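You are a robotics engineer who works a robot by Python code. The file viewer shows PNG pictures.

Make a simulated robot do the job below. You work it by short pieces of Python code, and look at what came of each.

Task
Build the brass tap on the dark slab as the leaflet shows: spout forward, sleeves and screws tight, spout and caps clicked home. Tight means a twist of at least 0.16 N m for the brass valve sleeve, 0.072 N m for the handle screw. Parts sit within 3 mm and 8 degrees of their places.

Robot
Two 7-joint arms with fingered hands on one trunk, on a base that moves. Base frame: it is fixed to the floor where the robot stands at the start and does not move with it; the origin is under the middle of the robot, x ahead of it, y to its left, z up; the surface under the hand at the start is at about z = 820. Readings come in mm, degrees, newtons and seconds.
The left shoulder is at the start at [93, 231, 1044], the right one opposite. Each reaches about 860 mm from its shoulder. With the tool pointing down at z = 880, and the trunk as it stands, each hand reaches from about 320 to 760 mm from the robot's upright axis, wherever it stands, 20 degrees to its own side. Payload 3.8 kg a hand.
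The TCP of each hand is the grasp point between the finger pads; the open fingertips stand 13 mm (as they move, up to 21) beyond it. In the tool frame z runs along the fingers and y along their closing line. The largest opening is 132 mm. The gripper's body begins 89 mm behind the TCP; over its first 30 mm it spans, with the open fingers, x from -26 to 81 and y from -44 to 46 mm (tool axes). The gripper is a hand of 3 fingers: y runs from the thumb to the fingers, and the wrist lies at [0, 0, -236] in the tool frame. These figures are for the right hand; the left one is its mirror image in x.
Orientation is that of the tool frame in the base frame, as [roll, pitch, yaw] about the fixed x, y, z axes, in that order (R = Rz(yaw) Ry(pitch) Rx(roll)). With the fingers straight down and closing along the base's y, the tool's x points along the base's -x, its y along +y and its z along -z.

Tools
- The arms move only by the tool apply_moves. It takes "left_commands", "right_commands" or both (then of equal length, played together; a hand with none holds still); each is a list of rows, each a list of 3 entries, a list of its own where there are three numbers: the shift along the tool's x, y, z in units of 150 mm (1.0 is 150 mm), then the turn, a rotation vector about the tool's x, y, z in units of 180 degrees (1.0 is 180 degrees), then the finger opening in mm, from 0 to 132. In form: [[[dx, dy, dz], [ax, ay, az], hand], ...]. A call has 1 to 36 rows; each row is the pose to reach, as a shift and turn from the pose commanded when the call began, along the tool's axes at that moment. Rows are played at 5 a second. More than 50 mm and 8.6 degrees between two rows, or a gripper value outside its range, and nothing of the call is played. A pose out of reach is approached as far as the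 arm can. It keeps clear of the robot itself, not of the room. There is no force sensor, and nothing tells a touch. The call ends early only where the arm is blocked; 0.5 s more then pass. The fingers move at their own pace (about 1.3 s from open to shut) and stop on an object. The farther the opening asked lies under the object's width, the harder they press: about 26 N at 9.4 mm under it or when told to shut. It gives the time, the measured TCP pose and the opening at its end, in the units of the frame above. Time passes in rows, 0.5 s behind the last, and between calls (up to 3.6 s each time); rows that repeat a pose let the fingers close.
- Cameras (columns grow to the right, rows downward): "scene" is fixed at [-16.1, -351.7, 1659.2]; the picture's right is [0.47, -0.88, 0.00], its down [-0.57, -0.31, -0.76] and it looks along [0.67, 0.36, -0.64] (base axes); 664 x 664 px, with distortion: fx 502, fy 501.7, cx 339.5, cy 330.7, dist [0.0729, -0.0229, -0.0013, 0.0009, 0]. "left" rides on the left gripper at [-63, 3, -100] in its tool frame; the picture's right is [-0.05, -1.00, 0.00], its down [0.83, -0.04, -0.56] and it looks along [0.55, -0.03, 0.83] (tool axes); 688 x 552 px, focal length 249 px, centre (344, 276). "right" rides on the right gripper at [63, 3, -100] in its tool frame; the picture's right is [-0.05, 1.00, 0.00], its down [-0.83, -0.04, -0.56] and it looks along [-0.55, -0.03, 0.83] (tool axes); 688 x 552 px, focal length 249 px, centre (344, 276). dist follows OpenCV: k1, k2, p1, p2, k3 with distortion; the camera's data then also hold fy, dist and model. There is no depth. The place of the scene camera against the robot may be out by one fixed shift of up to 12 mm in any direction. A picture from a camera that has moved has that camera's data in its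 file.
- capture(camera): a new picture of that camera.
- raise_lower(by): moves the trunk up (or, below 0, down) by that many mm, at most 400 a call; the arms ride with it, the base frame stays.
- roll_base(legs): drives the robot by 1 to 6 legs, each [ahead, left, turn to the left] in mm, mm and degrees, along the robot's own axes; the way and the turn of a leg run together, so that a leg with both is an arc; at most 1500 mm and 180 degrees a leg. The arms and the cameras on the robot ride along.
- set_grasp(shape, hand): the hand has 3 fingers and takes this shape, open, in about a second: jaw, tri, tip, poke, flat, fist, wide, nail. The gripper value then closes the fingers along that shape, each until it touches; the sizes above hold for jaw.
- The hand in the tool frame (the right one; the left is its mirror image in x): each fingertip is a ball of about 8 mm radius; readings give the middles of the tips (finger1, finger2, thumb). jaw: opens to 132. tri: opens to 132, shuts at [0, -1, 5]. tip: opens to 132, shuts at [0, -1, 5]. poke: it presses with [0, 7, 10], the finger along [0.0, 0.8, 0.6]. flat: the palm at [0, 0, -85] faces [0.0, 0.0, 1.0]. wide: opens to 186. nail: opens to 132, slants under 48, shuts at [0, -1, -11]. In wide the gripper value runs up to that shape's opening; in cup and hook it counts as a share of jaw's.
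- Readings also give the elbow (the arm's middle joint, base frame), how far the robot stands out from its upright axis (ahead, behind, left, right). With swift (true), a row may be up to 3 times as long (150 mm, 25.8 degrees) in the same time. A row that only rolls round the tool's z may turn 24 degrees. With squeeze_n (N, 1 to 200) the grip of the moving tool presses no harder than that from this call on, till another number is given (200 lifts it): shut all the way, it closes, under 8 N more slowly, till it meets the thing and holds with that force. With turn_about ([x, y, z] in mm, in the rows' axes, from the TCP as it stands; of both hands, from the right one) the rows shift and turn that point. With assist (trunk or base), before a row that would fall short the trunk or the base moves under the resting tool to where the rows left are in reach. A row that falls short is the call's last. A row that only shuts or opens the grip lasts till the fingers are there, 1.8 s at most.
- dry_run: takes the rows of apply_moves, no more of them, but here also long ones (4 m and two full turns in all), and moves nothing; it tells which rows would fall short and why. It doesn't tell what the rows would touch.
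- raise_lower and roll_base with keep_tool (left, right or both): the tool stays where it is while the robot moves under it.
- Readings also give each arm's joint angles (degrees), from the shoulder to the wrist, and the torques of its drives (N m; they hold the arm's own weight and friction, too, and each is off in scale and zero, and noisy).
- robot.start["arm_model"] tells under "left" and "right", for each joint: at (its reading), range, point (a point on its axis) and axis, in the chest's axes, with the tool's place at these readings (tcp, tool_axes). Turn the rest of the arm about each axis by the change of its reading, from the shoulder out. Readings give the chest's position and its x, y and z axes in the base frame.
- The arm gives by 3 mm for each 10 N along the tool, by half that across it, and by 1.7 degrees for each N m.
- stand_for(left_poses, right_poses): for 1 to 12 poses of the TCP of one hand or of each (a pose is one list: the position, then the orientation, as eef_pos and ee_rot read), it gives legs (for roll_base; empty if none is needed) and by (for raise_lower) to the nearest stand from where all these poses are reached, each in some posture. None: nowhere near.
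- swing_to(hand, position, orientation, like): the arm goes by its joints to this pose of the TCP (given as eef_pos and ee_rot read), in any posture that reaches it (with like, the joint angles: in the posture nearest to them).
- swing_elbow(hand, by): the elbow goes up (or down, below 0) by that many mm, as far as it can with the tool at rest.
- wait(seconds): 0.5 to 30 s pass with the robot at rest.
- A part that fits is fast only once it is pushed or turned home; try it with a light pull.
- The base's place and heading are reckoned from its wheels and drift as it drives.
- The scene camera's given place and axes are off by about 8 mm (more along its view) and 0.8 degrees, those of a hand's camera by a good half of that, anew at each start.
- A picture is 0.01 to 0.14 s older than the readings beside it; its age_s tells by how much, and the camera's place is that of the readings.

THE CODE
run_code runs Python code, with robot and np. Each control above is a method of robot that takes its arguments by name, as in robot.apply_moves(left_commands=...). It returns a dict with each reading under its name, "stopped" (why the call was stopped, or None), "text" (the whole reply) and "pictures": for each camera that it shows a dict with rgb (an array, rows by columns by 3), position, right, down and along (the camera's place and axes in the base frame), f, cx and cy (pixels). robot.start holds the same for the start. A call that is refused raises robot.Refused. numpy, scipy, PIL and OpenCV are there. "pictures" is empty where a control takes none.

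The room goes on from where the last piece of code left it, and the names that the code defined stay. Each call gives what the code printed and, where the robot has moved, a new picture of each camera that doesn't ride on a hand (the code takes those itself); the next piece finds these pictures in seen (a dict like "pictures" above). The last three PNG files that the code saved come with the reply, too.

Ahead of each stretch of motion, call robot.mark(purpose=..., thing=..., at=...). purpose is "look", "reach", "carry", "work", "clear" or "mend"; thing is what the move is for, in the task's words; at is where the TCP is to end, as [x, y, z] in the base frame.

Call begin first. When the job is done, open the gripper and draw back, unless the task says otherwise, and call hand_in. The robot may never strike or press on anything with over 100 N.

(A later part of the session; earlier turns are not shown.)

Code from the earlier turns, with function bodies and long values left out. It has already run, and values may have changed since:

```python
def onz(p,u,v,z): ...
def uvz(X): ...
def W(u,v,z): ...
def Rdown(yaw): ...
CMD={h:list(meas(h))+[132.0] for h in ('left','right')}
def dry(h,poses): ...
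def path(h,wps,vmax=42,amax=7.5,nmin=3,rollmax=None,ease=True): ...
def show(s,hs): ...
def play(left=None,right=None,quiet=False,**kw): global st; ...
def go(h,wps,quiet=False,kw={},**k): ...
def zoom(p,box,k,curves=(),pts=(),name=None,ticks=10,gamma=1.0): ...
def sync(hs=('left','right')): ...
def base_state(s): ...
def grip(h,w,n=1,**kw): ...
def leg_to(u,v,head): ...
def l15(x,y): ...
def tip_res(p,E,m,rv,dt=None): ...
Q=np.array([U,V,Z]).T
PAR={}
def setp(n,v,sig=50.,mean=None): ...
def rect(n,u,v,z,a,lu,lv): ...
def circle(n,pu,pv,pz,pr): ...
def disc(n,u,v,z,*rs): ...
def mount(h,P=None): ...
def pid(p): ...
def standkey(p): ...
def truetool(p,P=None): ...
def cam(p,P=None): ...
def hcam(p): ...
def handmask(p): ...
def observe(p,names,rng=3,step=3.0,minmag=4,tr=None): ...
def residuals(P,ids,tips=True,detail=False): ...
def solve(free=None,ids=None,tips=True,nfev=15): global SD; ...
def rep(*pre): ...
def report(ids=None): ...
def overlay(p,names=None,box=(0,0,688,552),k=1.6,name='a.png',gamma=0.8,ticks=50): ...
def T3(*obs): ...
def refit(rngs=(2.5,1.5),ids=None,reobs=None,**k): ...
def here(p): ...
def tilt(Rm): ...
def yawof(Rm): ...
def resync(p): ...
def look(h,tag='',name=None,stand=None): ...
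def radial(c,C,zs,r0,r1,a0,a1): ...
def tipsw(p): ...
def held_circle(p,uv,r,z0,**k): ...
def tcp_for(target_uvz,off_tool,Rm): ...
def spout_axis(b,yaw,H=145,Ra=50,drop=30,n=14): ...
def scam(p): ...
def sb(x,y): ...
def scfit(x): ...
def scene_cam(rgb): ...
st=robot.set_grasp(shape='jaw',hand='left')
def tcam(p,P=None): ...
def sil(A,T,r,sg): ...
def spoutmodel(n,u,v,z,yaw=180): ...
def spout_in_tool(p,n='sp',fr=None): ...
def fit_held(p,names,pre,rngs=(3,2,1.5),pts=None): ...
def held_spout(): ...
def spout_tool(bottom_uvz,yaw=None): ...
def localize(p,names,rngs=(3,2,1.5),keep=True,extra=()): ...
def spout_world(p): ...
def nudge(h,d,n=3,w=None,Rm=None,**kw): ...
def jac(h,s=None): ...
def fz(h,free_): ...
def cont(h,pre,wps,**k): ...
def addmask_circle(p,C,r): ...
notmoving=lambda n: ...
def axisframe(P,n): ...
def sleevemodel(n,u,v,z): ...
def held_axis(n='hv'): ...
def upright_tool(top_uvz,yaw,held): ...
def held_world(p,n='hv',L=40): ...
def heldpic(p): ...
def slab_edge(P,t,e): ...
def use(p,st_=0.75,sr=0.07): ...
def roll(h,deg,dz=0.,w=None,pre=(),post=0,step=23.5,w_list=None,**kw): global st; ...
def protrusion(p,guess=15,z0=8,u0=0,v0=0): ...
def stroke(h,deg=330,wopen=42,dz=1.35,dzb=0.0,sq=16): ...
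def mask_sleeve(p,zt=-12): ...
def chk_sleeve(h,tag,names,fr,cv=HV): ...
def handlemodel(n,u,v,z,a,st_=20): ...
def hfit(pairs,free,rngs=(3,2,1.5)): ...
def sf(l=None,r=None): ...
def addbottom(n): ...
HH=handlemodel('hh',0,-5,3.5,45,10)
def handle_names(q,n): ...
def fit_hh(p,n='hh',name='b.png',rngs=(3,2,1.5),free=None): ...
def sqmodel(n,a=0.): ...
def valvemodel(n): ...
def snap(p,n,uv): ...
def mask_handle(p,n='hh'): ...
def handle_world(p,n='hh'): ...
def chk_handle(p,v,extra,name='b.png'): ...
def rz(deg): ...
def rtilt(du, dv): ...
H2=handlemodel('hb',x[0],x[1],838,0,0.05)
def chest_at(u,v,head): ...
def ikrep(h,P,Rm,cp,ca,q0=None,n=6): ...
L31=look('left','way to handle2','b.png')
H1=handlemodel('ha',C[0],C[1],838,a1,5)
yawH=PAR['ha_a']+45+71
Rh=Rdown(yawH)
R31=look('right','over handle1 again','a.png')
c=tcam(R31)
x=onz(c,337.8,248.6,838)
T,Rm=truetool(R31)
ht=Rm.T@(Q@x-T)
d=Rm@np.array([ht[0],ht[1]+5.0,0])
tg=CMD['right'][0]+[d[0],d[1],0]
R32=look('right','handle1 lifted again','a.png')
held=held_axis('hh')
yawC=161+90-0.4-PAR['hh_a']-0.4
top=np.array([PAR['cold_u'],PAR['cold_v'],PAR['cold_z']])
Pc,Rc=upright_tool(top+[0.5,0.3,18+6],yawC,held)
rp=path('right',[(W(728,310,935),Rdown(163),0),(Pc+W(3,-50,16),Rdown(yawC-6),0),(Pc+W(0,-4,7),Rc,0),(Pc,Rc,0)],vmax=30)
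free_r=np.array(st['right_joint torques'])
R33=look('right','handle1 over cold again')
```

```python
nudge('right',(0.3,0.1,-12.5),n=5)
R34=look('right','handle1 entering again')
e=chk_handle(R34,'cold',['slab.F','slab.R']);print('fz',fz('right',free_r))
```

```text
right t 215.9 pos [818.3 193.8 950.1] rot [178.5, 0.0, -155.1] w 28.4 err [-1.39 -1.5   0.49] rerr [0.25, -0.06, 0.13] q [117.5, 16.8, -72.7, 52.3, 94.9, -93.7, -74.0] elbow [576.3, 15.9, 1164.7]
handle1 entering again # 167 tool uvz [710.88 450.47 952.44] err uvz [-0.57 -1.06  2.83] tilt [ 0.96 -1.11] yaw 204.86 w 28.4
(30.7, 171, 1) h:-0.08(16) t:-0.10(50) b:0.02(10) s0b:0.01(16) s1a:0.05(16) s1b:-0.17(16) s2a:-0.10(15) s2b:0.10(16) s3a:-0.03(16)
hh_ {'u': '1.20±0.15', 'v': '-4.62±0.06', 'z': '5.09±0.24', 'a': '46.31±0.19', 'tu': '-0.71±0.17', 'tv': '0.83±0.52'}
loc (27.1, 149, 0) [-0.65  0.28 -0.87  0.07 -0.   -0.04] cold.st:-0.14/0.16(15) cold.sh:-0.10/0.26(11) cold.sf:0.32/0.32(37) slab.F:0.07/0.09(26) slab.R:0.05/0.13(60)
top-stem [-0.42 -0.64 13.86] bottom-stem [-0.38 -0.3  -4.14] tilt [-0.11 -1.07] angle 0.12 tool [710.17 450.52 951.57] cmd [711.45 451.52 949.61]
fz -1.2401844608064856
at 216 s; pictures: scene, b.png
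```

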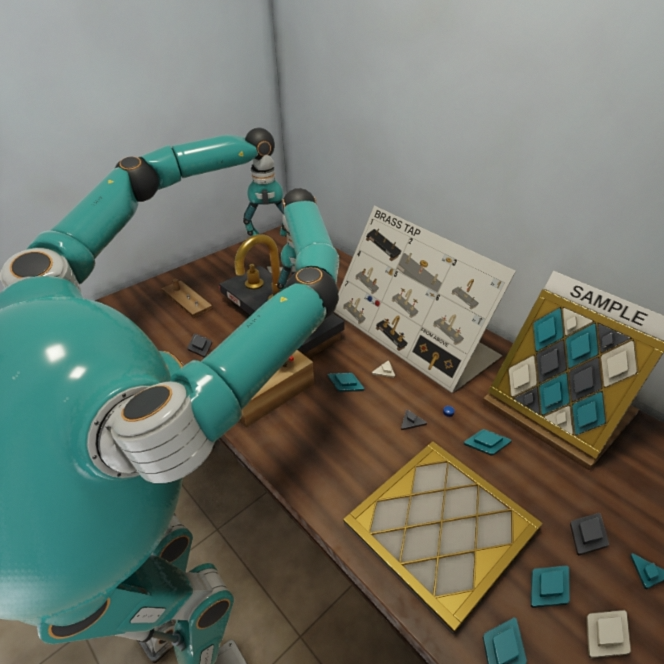

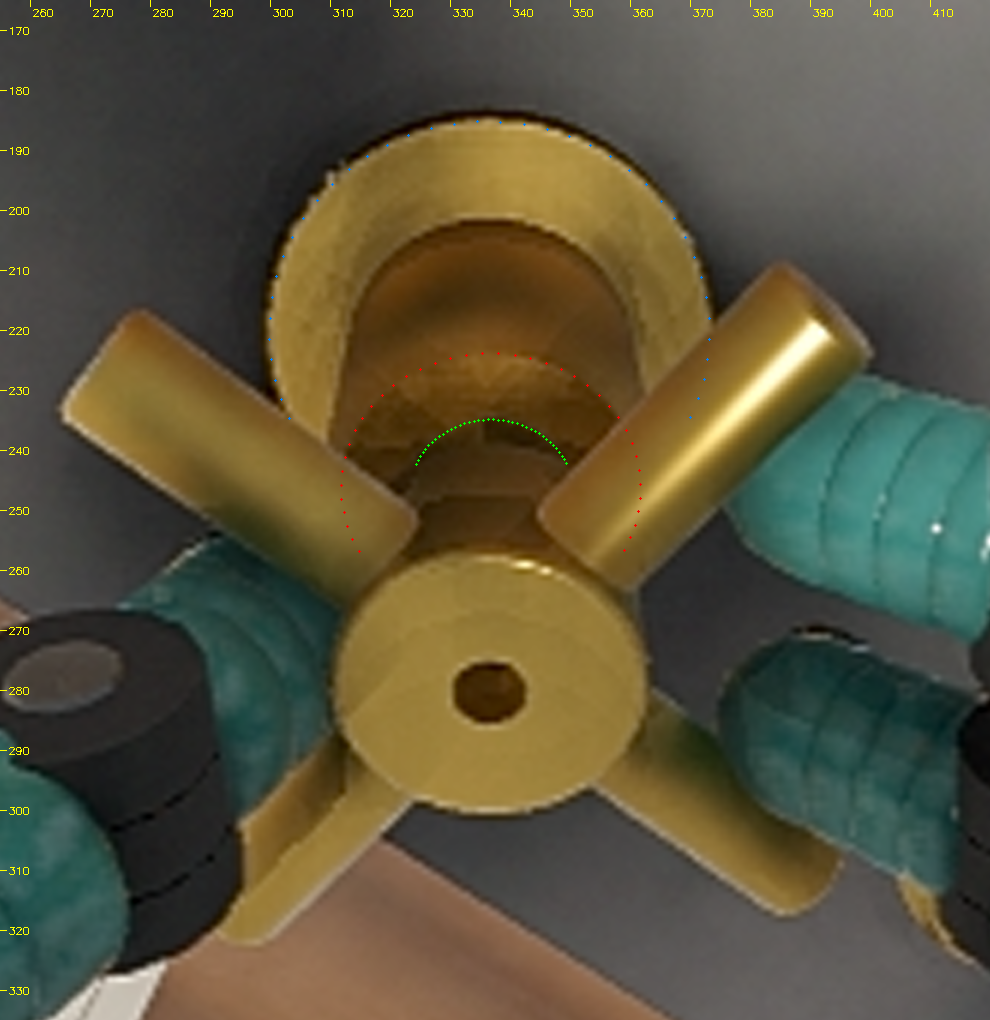

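```python
robot.mark(purpose='work',thing='push the cross handle home on the cold stem',at=[float(x) for x in CMD['right'][0]+[0,0,-9]])
nudge('right',(0.2,0.3,-13.0),n=5)
R35=look('right','handle1 seated again')
e=chk_handle(R35,'cold',['slab.F','slab.R']);print('fz',fz('right',free_r))
```

```text
right t 217.2 pos [819.3 193.6 940.4] rot [178.5, 0.3, -155.1] w 28.5 err [-0.68 -1.92  3.79] rerr [0.37, -0.33, 0.13] q [116.3, 16.8, -72.9, 53.0, 94.1, -92.7, -73.8] elbow [576.3, 15.4, 1157.0]
handle1 seated again # 169 tool uvz [710.92 451.3  941.11] err uvz [-0.73 -0.52  4.5 ] tilt [ 0.88 -1.25] yaw 204.84 w 28.5
(37.8, 176, 0) h:-0.04(16) t:-0.08(50) b:0.07(15) s0b:0.06(16) s1a:0.08(15) s1b:-0.13(16) s2a:-0.07(16) s2b:-0.00(16) s3a:-0.04(16)
hh_ {'u': '1.45±0.15', 'v': '-4.02±0.06', 'z': '6.53±0.24', 'a': '46.63±0.20', 'tu': '0.18±0.16', 'tv': '1.94±0.53'}
loc (31.3, 134, 0) [-0.92 -0.55 -0.19  0.01 -0.02 -0.02] cold.st:-0.23/0.25(12) cold.sf:0.47/0.47(36) slab.F:0.03/0.04(26) slab.R:0.00/0.08(60)
top-stem [-0.58 -0.11  4.66] bottom-stem [ -0.47  -0.19 -13.34] tilt [-0.34  0.25] angle 0.46 tool [710.23 450.48 940.92] cmd [711.65 451.82 936.61]
fz -9.53834742628697
at 217 s; pictures: scene, b.png
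```

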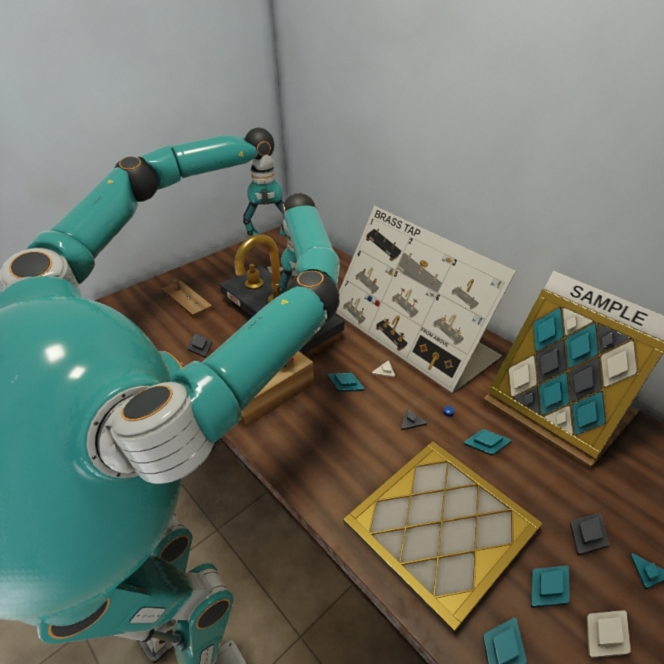

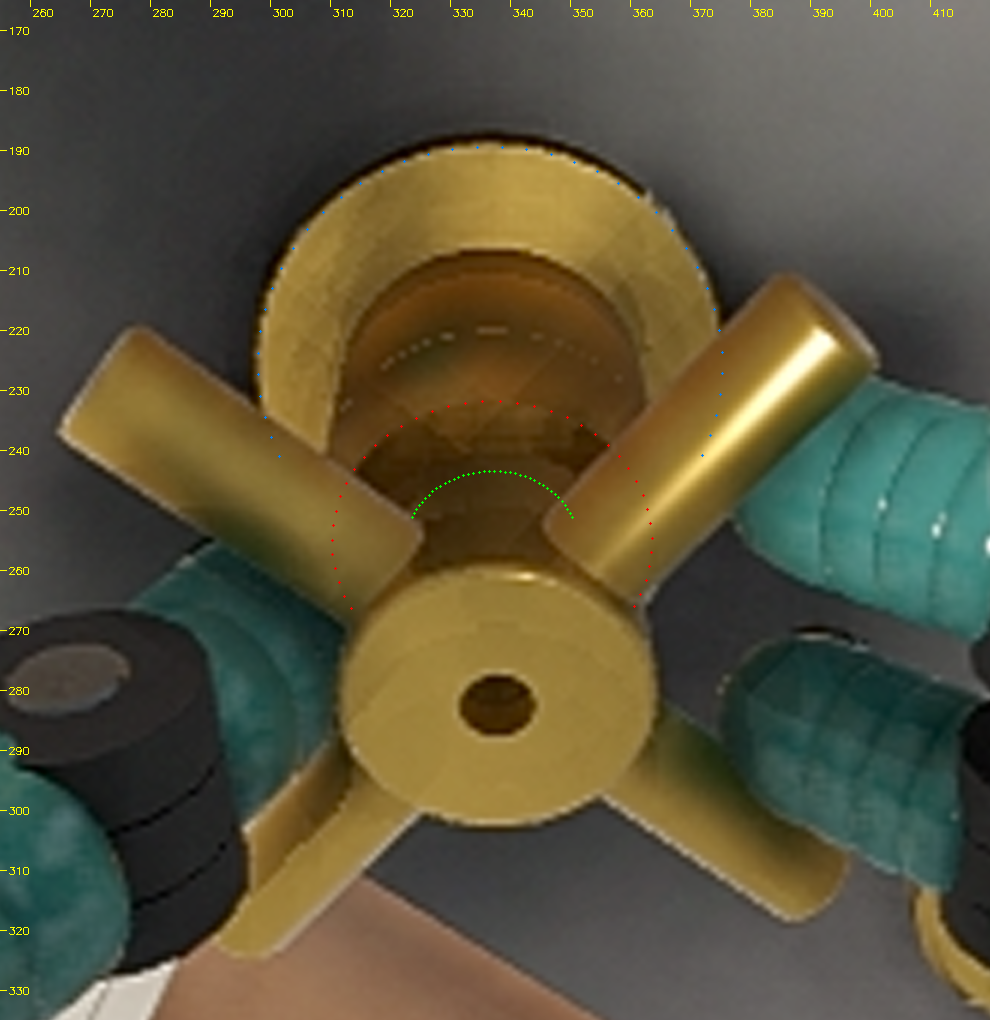

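```python
robot.mark(purpose='clear',thing='cross handle on the cold stem',at=[float(x) for x in W(680,240,1040)])
grip('right',56)
print(st['right_fingertips'])
R36=look('right','handle1 released','a.png')
```

```text
right t 218.6 pos [817.7 192.4 937.4] rot [178.6, 0.0, -155.1] w 56.0 err [-2.28 -3.12  0.79] rerr [0.16, -0.1, 0.13] q [116.1, 16.8, -73.0, 53.1, 94.0, -92.6, -73.8] elbow [576.5, 15.6, 1155.3]
[[12.2, 34.7, 5.9], [-12.5, 35.0, 4.5], [0.1, -36.3, 3.7]]
handle1 released # 171 tool uvz [712.07 449.25 937.58] err uvz [ 0.43 -2.57  0.97] tilt [ 1.08 -1.03] yaw 204.88 w 56.0
at 219 s; pictures: scene, a.png
```

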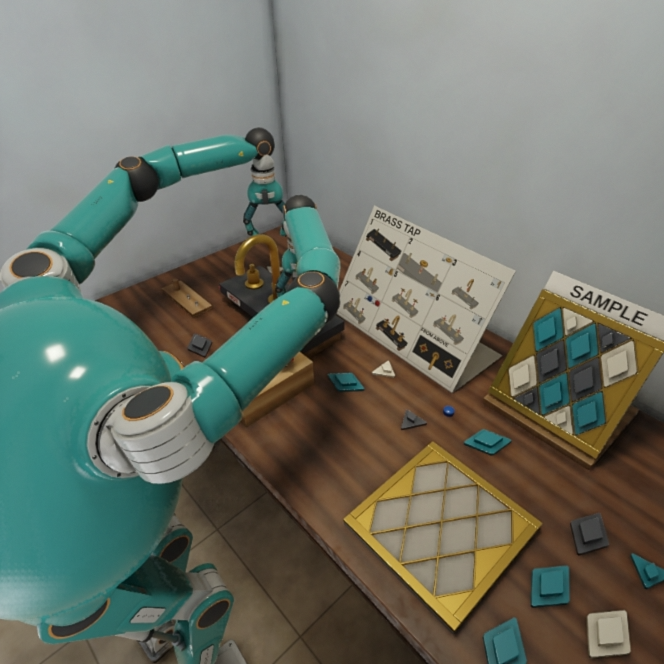

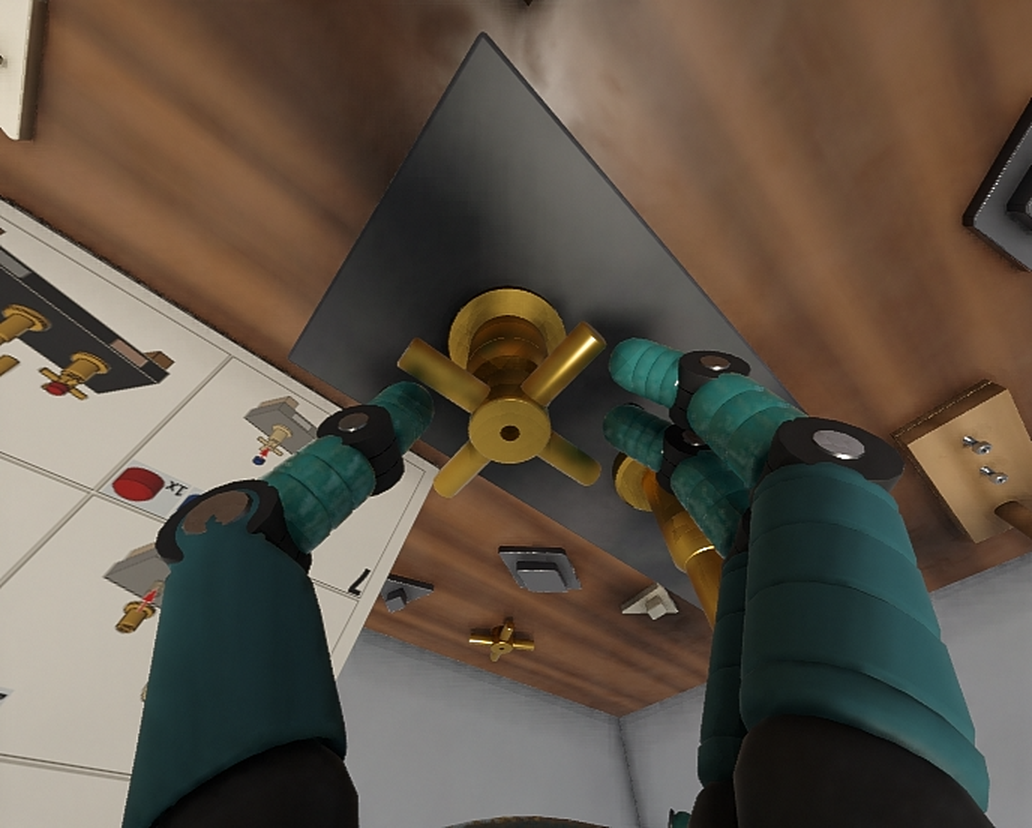

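```python
PR_,RR_,_=CMD['right']
rp=path('right',[(PR_+[0,0,30],RR_,58),(PR_+[0,0,60],RR_,58),(W(712,390,1025),Rdown(200),58),(W(680,240,1040),Rdown(182),60)],vmax=36)
play(right=rp)
L32=look('left','cold handle on','b.png')
zoom(L32,(340,340,460,440),9,name='b.png',gamma=0.85)
```

```text
right t 221.1 pos [ 720.2    5.4 1039.6] rot [179.7, 0.2, -177.7] w 58.8 err [-0.89 -0.14 -0.4 ] rerr [0.31, -0.19, 0.3] q [114.9, 54.3, -67.9, 87.8, 102.2, -101.2, -51.2] elbow [484.4, -161.5, 1212.1]
cold handle on # 172 tool uvz [799.04 692.82 996.05] err uvz [-0.96  0.82  1.05] tilt [ 0.1  -0.01] yaw 214.98 w 57.7
at 221 s; pictures: scene, b.png
```

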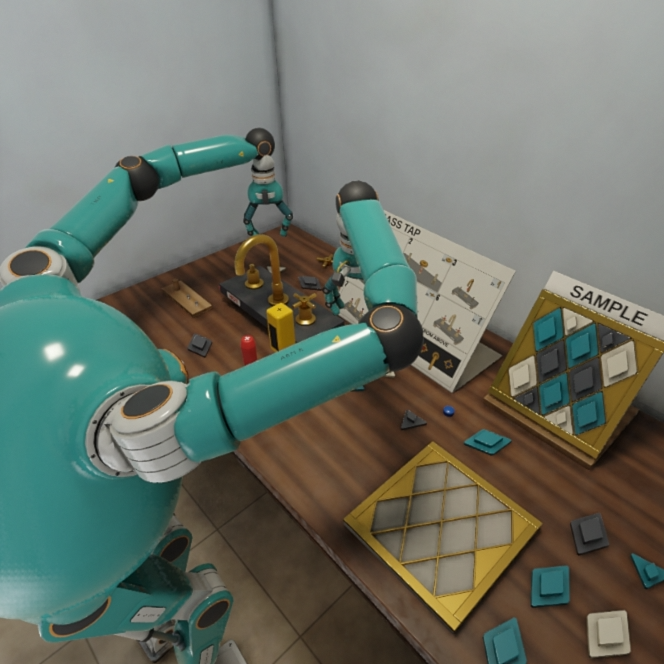

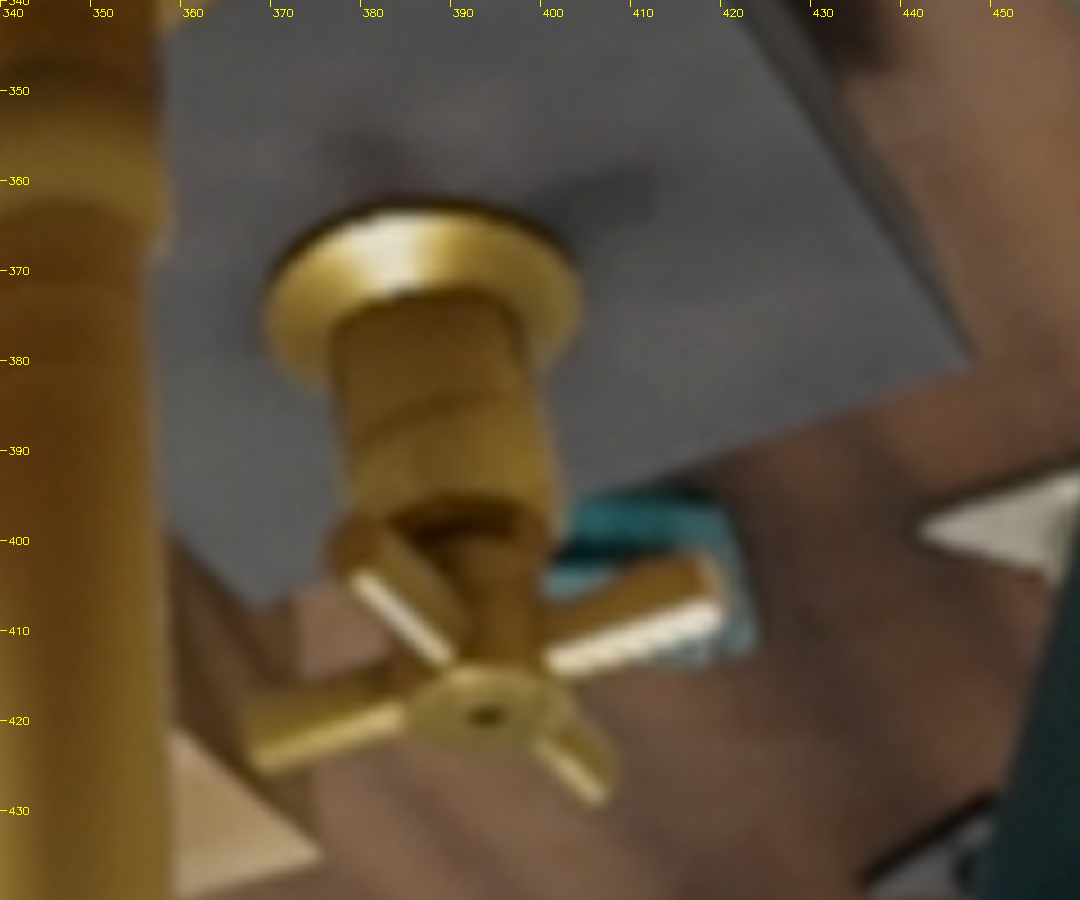

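```python
H2n=[n for n in H2 if '.e' not in n]
x=onz(tcam(L31),*l15(835,97),838);print(x);PAR['hb_u'],PAR['hb_v']=x[:2]
hfit([(L31,['hb.h','hb.t']+[n for n in H2 if '.s' in n])],lambda n:n.startswith(('hb_u','hb_v','hb_a')),rngs=(3,2,1.5));rep('hb')
SA_ODO=list(st['robot x, y, heading'])
leg=leg_to(215,455,-52);print(leg)
robot.mark(purpose='reach',thing='second cross handle',at=[float(x) for x in W(PAR['hb_u'],PAR['hb_v'],835)])
st=robot.roll_base(legs=[leg],keep_tool='left');base_state(st);sync();show(st,['left','right'])
print(uvz(st['left_elbow']),uvz(st['left_eef_pos']),uvz(st['right_eef_pos']))
CURSTAND='SB'
for k in range(3): setp(f'SB_{k}',0,8 if k<2 else 1.5)
L33=look('left','at SB','a.png')
```

```text
[997.35 680.96 838.  ]
(73.7, 173, 0)
161:hb.h -0.54/0.54(16); 161:hb.t 0.25/0.45(33); 161:hb.s0a -0.22/0.22(16); 161:hb.s0b 0.22/0.22(16); 161:hb.s1a 0.60/0.60(13); 161:hb.s1b -0.11/0.11(15); 161:hb.s2a -0.21/0.21(16); 161:hb.s2b 0.14/0.14(16); 161:hb.s3a -0.13/0.13(16); 161:hb.s3b 0.16/0.17(16)
hb {'_u': '997.55±0.04', '_v': '680.83±0.05', '_z': '838.00±0.00', '_a': '25.51±0.07', '_tu': '0.00±0.00', '_tv': '0.00±0.00'}
[30.780350377380206, 101.48420672392453, -31.9]
{'t': 226.1, 'robot x, y, heading': [351.2, 363.7, -52.4], 'stands out': [575.0, 280.0, 612.0, 430.0], 'chest position': [369.3, 340.7, 1120.8], 'trunk travel left (down, up)': [-419.0, 63.0]} [0.5679, -0.7401, -0.3602] None
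left t 226.1 pos [982.1 388.6 996.9] rot [-179.9, 0.3, -145.9] w 57.7 err [0. 0. 0.] rerr [0.0, 0.0, 0.0] q [111.3, 119.9, -87.3, 107.3, -73.7, 90.4, 7.9] elbow [825.0, 645.6, 1219.7]
right t 226.1 pos [ 576.3 -128.7 1039.3] rot [-180.0, -0.1, 149.9] w 58.8 err [0. 0. 0.] rerr [0.0, 0.0, 0.0] q [115.7, 54.5, -67.6, 87.9, 102.4, -101.7, -51.1] elbow [283.4, -143.3, 1212.1]
[ 569.87  879.02 1219.7 ] [802.08 687.17 996.9 ] [ 586.8    65.94 1039.3 ]
at SB # 173 tool uvz [803.79 687.01 996.03] err uvz [ 1.71 -0.16 -0.87] tilt [-0.2  -0.17] yaw 214.09 w 57.7
at 226 s; pictures: scene, a.png
```

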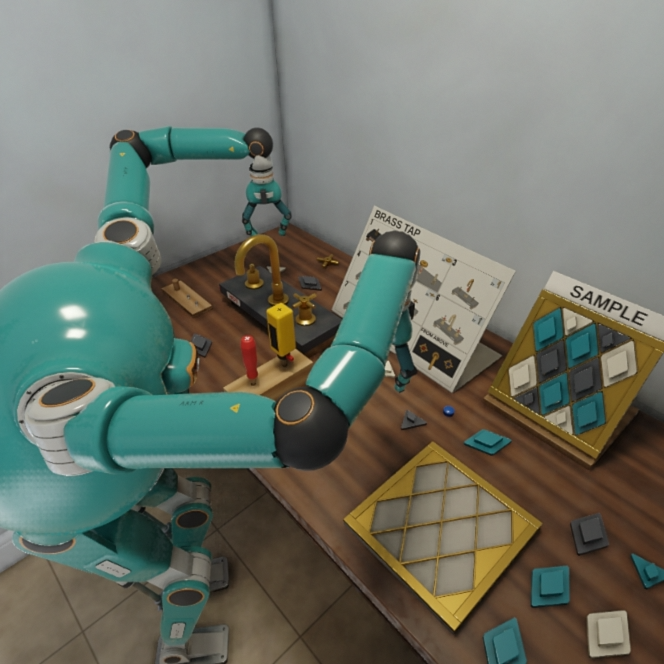

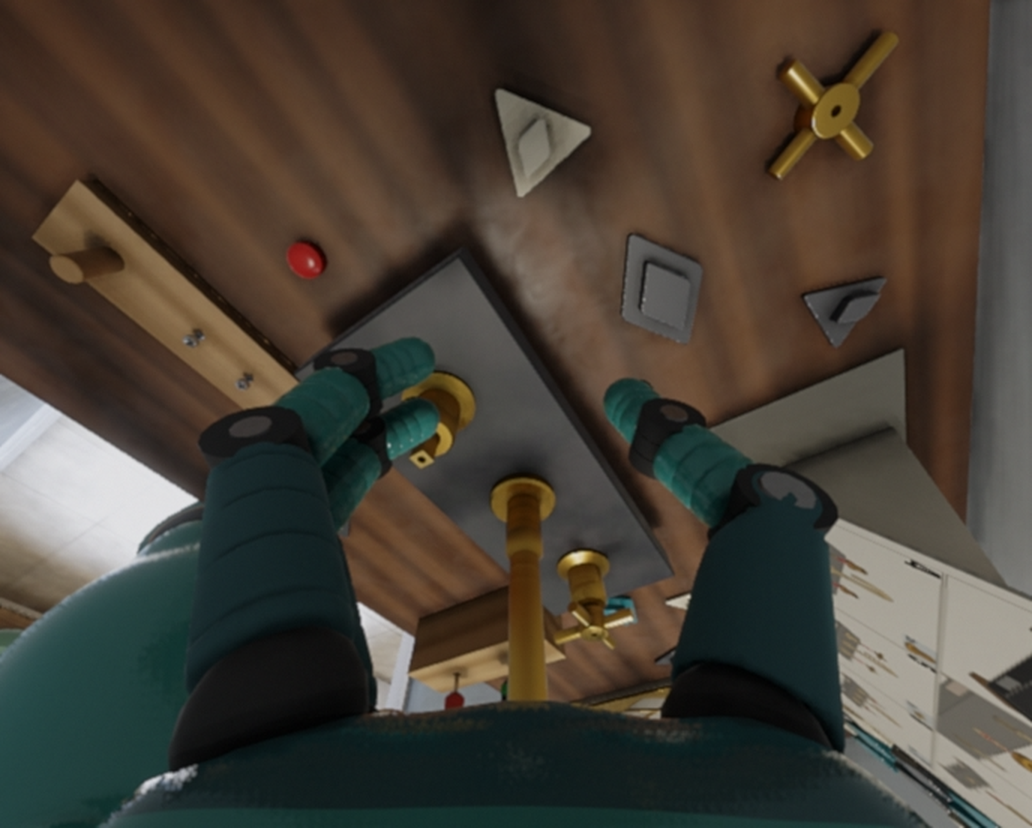

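```python
i33=pid(L33);use(L33)
x=onz(tcam(L33),*l15(836,111),838);d=W(PAR['hb_u']-x[0],PAR['hb_v']-x[1],0);print(d)
x2=onz(tcam(L33),*l15(421,459),941);print(W(714.6-x2[0],667.7-x2[1],0))
PAR['SB_0'],PAR['SB_1']=d[:2]
nm=['hb.h','hb.t']+[n for n in H2 if '.s' in n]+['slab.B','slab.L','rp.0','cold.sf','hot.h']
localize(L33,nm,rngs=(5,4,3,2,1.5),keep=False,extra=('SB_',));rep('SB')
overlay(L33,nm,(100,0,688,450),1.9,'a.png')
def tocmd(P,Rm):
    s=CURSTAND
    if s+'_0' not in PAR: return np.array(P,float),Rm
    Rz=rz(PAR[s+'_2']);c=np.array([800.,300,0])
    return Rz.T@(np.array(P,float)-c-[PAR[s+'_0'],PAR[s+'_1'],0])+c,Rz.T@Rm
print([k for k in PAR if k.startswith('SA')])
yawH2=PAR['hb_a']+45+161;Rh2=Rdown(yawH2)
tg=tcp_for([PAR['hb_u'],PAR['hb_v'],858],[0,-5.2,0],Rh2);tgc,Rh2c=tocmd(tg,Rh2)
lp=path('left',[(tgc+W(-50,2,80),rz(-4)@Rh2c,54),(tgc+W(-6,0,25),Rh2c,52),(tgc,Rh2c,52)],vmax=34)
print(len(lp),dry('left',lp+[(tgc-[0,0,25],Rh2c,52)]))
```

```text
[ 1.15 16.35  0.  ]
[-1.   10.93  0.  ]
loc (136.0, 308, 0) [ 0.01  0.08  0.4  -0.06  0.02 -0.01] hb.h:-0.53/0.53(16) hb.t:0.20/0.52(33) hb.s0a:-0.22/0.22(16) hb.s0b:0.22/0.22(16) hb.s1a:0.55/0.74(14) hb.s1b:-0.14/0.14(16) hb.s2a:-0.20/0.20(16) hb.s2b:0.13/0.13(16) hb.s3a:-0.11/0.11(16) hb.s3b:-0.00/0.28(16) slab.B:0.21/0.21(60) slab.L:-0.03/0.04(24) rp.0:0.25/0.25(16) cold.sf:0.38/0.47(17) hot.h:-0.53/0.53(16)
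SB {'_0': '0.96±0.78', '_1': '9.37±0.79', '_2': '1.10±0.07'}
[]
9 every row is in reach
left fingertips at the last pose, as now bent (base frame): [[1140.0, 338.0, 827.0], [1125.0, 320.0, 827.0], [1190.0, 281.0, 828.0]]
at 226 s; pictures: scene, a.png
```

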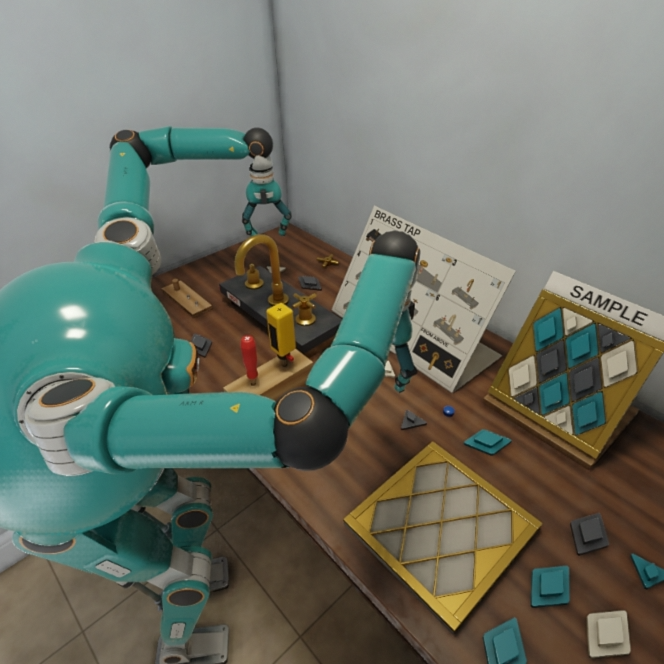

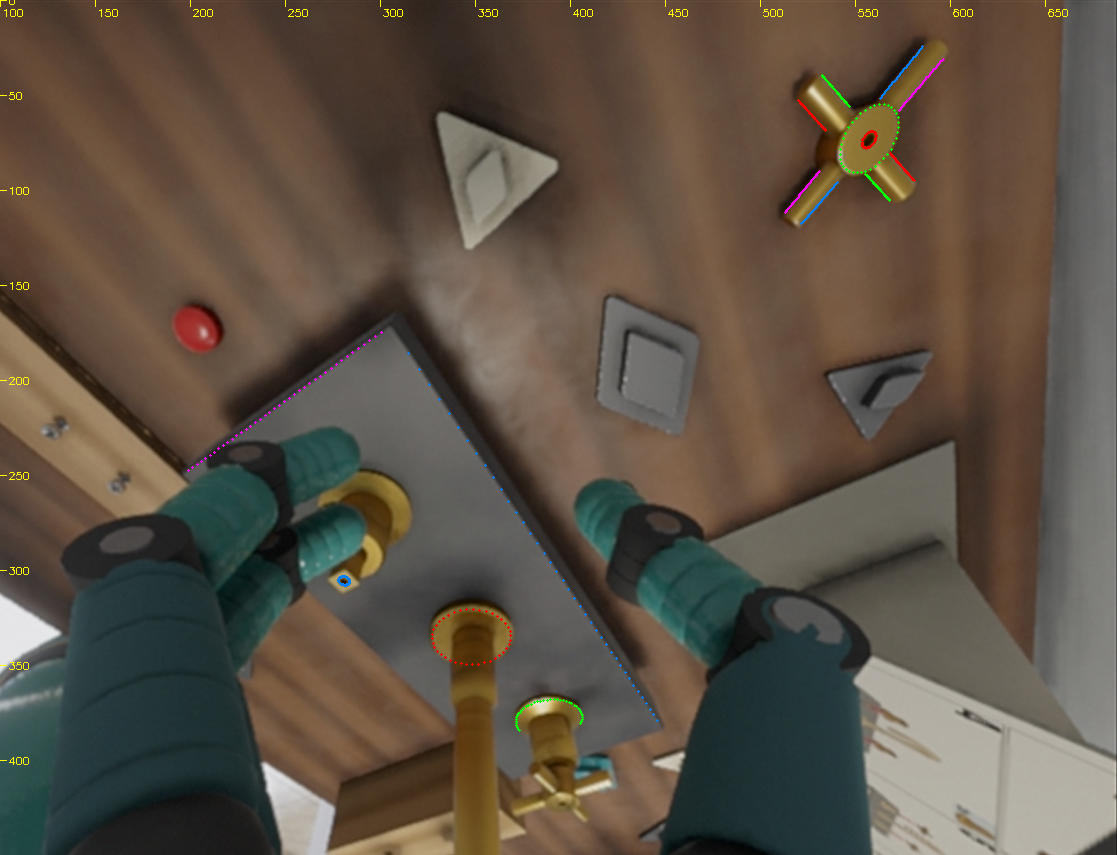

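```python
play(left=lp)
L34=look('left','over handle2','a.png')
use(L34)
overlay(L34,H2,(270,170,430,320),7,'b.png',ticks=10)
print(uvz(st['left_elbow']))
```

```text
left t 228.3 pos [1161.7  304.3  858.3] rot [179.9, 0.1, -129.7] w 52.4 err [ 1.69 -1.62  0.3 ] rerr [0.14, 0.01, -0.11] q [95.5, 80.6, -94.0, 45.2, -66.4, 77.1, -4.3] elbow [905.4, 452.9, 1147.9]
over handle2 # 174 tool uvz [993.25 682.42 857.07] err uvz [-3.97 15.5  -0.93] tilt [ 0.03 -0.04] yaw 231.43 w 52.4
[ 708.62  722.99 1147.9 ]
at 228 s; pictures: scene, a.png, b.png
```

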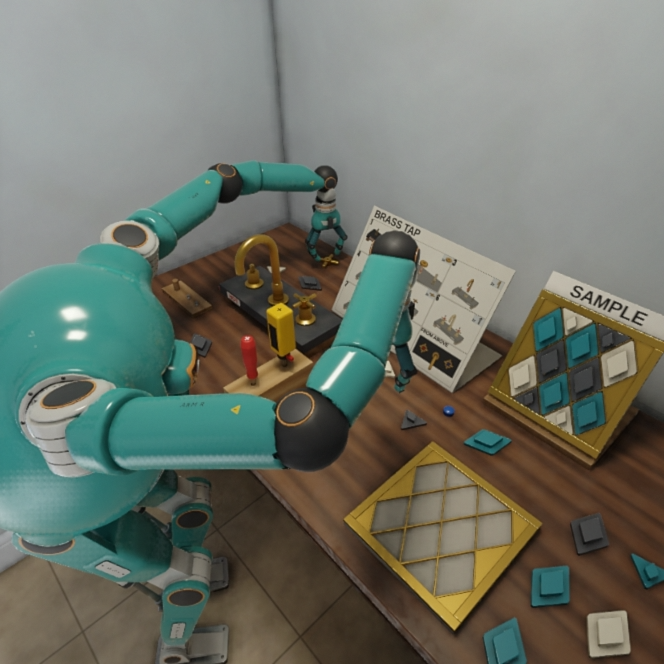

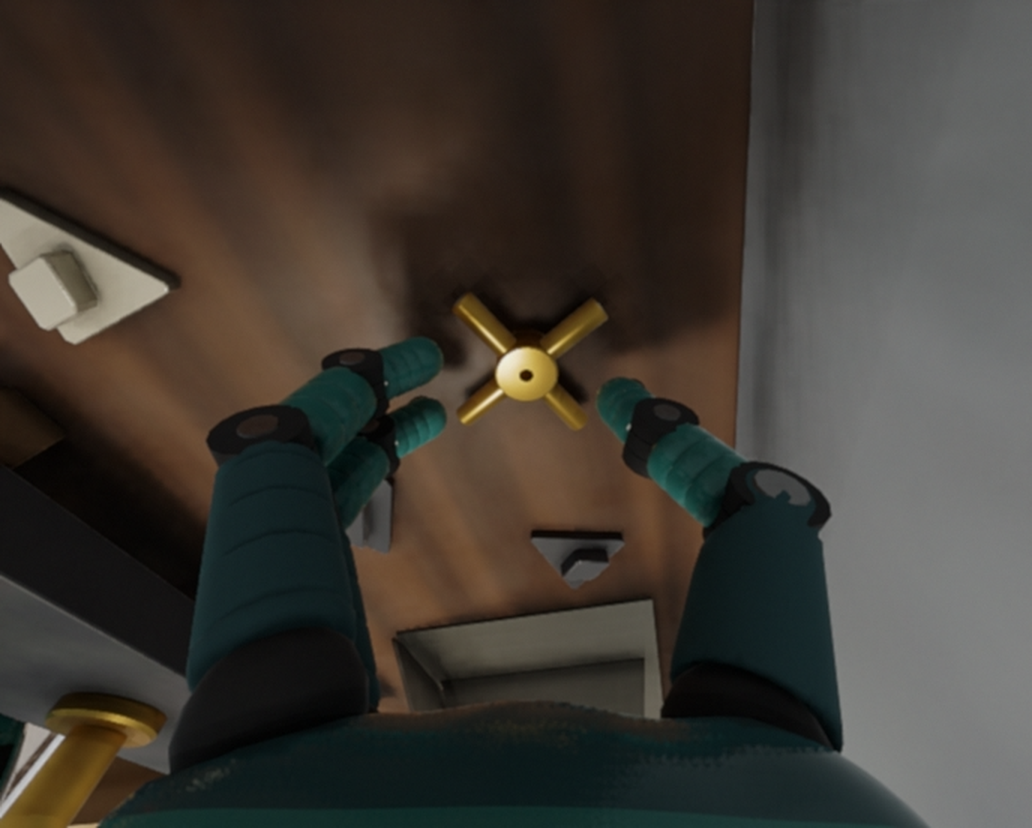

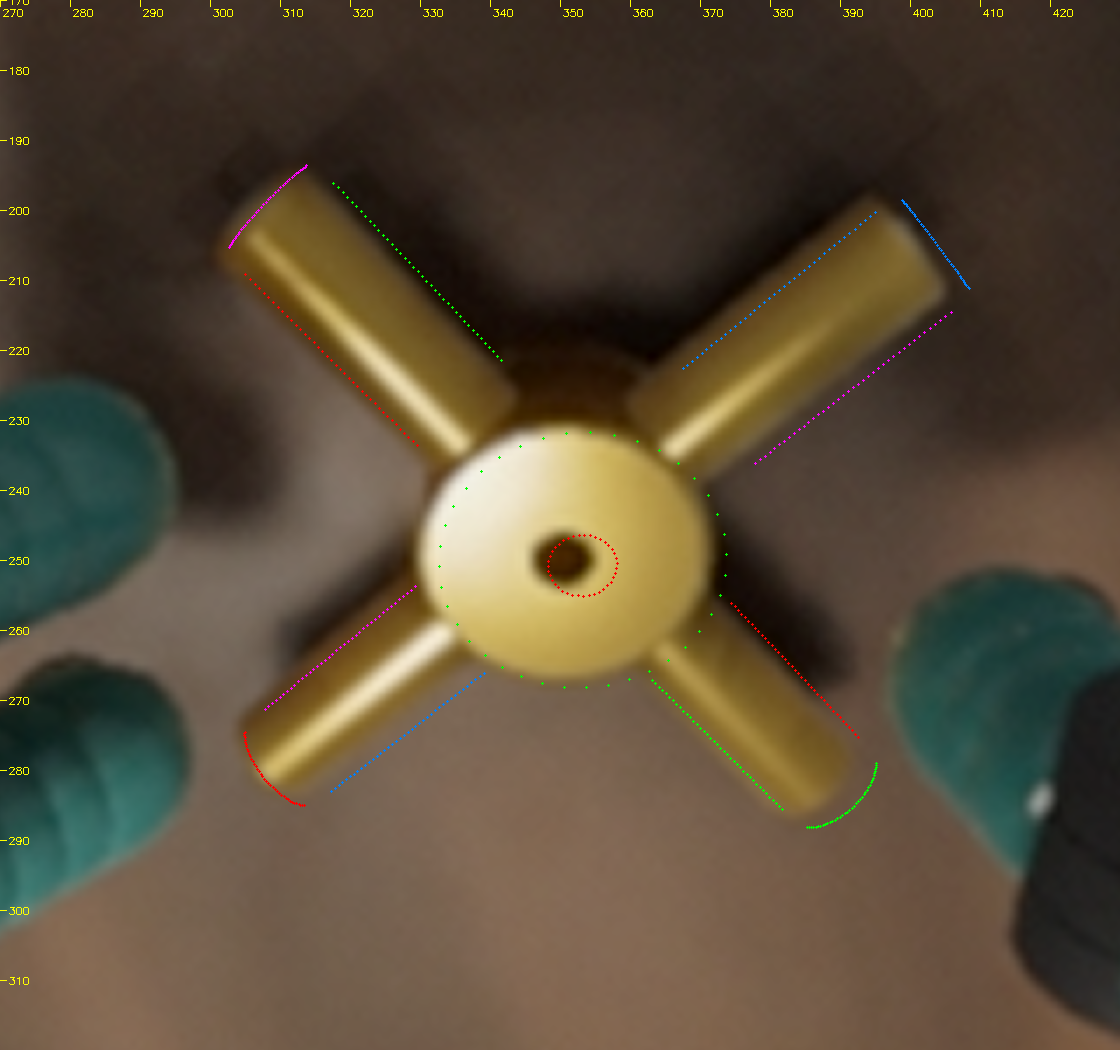

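```python
c=tcam(L34);x=onz(c,350.4,249.8,838);T,Rm=truetool(L34);ht=Rm.T@(Q@x-T);print('handle in tool',ht)
Rl=CMD['left'][1];d=Rl@np.array([ht[0],ht[1]+5.0,0]);tg=CMD['left'][0]+[d[0],d[1],0];tg[2]=834.8
lp=path('left',[(tg,Rl,50)],vmax=9)
play(left=lp+[(tg,Rl,0)],squeeze_n=15)
print(st['left_fingertips'])
robot.mark(purpose='carry',thing='second cross handle to the hot stem',at=[float(x) for x in W(714.6,667.7,942)])
if 26<st['left_width']<33:
    go('left',[(CMD['left'][0]+W(-4,0,34),Rl,0)],vmax=11)
L35=look('left','handle2 lifted','a.png')
PAR['hh_tu']=PAR['hh_tv']=0;PAR['hh_u']=0;PAR['hh_v']=-5;PAR['hh_a']=45
q=heldpic(L35);overlay(q,HH,(270,185,435,335),7,'b.png',ticks=10)
```

```text
handle in tool [-0.48 -2.99 19.07]
left t 231.3 pos [1160.1  306.1  834.1] rot [-180.0, 0.1, -129.7] w 28.8 err [ 1.33 -1.47 -0.7 ] rerr [0.08, -0.06, -0.11] q [92.5, 79.7, -93.7, 45.2, -65.6, 74.4, -4.4] elbow [909.2, 451.1, 1139.2]
[[-12.1, 21.5, 5.2], [11.8, 23.4, 4.8], [-0.1, -22.9, 4.9]]
left t 232.6 pos [1156.4  306.8  867.5] rot [179.9, 0.1, -129.7] w 28.8 err [ 1.42 -2.08 -1.3 ] rerr [0.14, 0.01, -0.11] q [96.3, 82.6, -93.3, 48.5, -67.6, 77.7, -2.6] elbow [904.1, 461.4, 1158.2]
handle2 lifted # 175 tool uvz [989.76 681.82 866.57] err uvz [-1.74 13.75 -2.23] tilt [-0.02 -0.21] yaw 231.46 w 28.8
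at 233 s; pictures: scene, a.png, b.png
```

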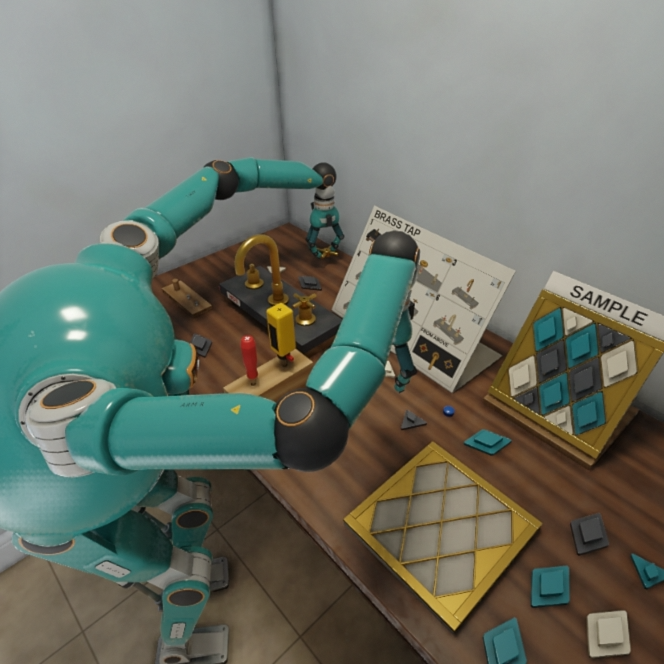

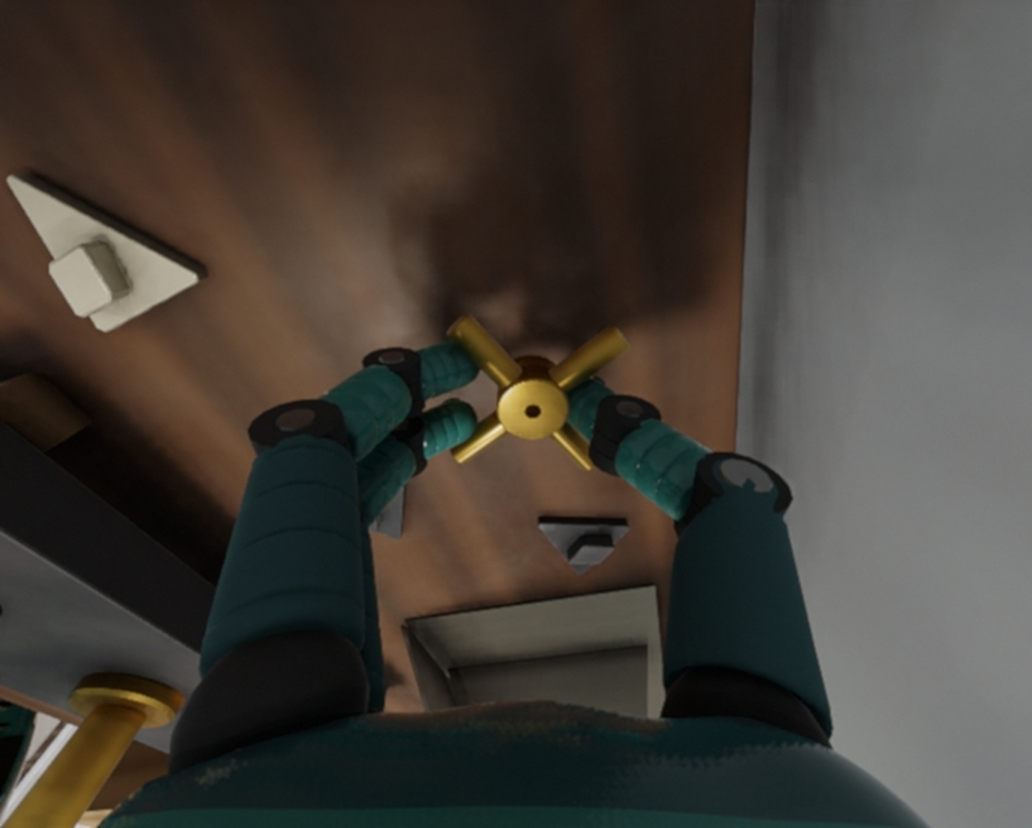

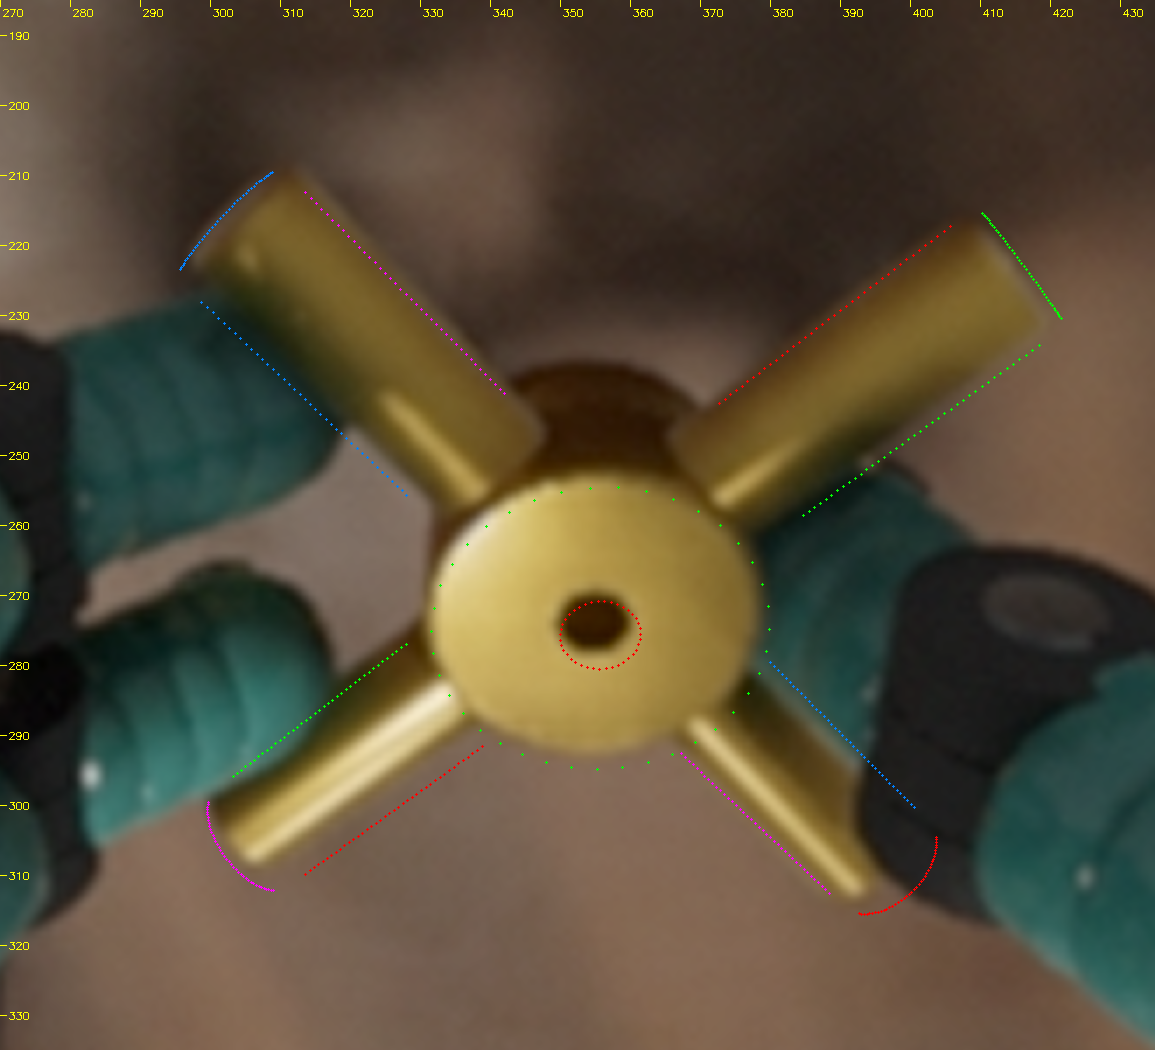

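```python
q=fit_hh(L35,name=None)
Pa,Ra=tocmd(W(775,690,992),Rdown(208))
lp=path('left',[(CMD['left'][0]+W(-50,0,70),rz(-5)@CMD['left'][1],0),(Pa,Ra,0)],vmax=34)
play(left=lp)
print(uvz(st['left_elbow']))
# back to the former stand (in odometry, allowing for the drift seen)
B,_=tocmd(W(156,368,0),np.eye(3));b=uvz(B)
leg=leg_to(156,368,-20.1);print(leg,b)
st=robot.roll_base(legs=[leg],keep_tool='left');base_state(st);sync();show(st,['left','right'])
print(uvz(st['left_elbow']),uvz(st['left_eef_pos']),uvz(st['right_eef_pos']))
CURSTAND='SC'
for k in range(3): setp(f'SC_{k}',0,10 if k<2 else 1.5)
L36=look('left','at SC','a.png');R37=look('right','at SC','b.png')
```

```text
(103.4, 150, 3) h:-0.51(16) t:0.25(42) b:-0.28(16) s0a:-0.39(12) s0b:0.49(16) s2b:-0.44(16) s3a:-0.00(16) s3b:-0.02(16)
hh_ {'u': '-2.32±0.26', 'v': '-5.16±0.08', 'z': '0.84±0.44', 'a': '46.18±0.33', 'tu': '-0.81±0.32', 'tv': '3.68±0.78'}
left t 234.7 pos [957.8 387.4 990.5] rot [179.8, 0.1, -153.1] w 28.8 err [-0.38 -0.3  -1.5 ] rerr [0.22, 0.0, 0.0] q [107.0, 122.2, -82.9, 113.0, -72.2, 89.0, 3.9] elbow [816.8, 649.8, 1222.1]
[ 560.75  880.32 1222.1 ]
[-28.604848827219822, -104.58429282178429, 32.3] [154.68 368.48   0.  ]
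{'t': 239.8, 'robot x, y, heading': [268.9, 294.5, -19.7], 'stands out': [680.0, 280.0, 485.0, 430.0], 'chest position': [293.8, 286.5, 1118.9], 'trunk travel left (down, up)': [-416.0, 65.0]} [0.874, -0.3199, -0.3657] None
left t 239.8 pos [957.3 387.  990.4] rot [179.8, 0.1, -153.1] w 28.7 err [0. 0. 0.] rerr [0.0, 0.0, 0.0] q [115.3, 65.3, -85.0, 63.6, -76.2, 92.9, -19.7] elbow [722.1, 568.9, 1205.8]
right t 239.8 pos [ 719.9   -0.3 1039.3] rot [179.9, 0.0, -177.7] w 58.8 err [0. 0. 0.] rerr [0.0, 0.0, 0.0] q [116.2, 54.6, -67.4, 87.9, 102.6, -102.0, -51.0] elbow [483.2, -171.0, 1207.9]
[ 497.54  773.   1205.8 ] [779.15 677.58 990.4 ] [ 680.78  234.09 1039.3 ]
at SC # 178 tool uvz [779.13 677.62 990.84] err uvz [-0.02  0.04  0.44] tilt [ 0.07 -0.02] yaw 207.03 w 28.7
at SC # 179 tool uvz [ 679.59  233.98 1039.85] err uvz [-1.18 -0.11  0.55] tilt [-0.01 -0.12] yaw 182.19 w 58.8
at 240 s; pictures: scene, a.png, b.png
```

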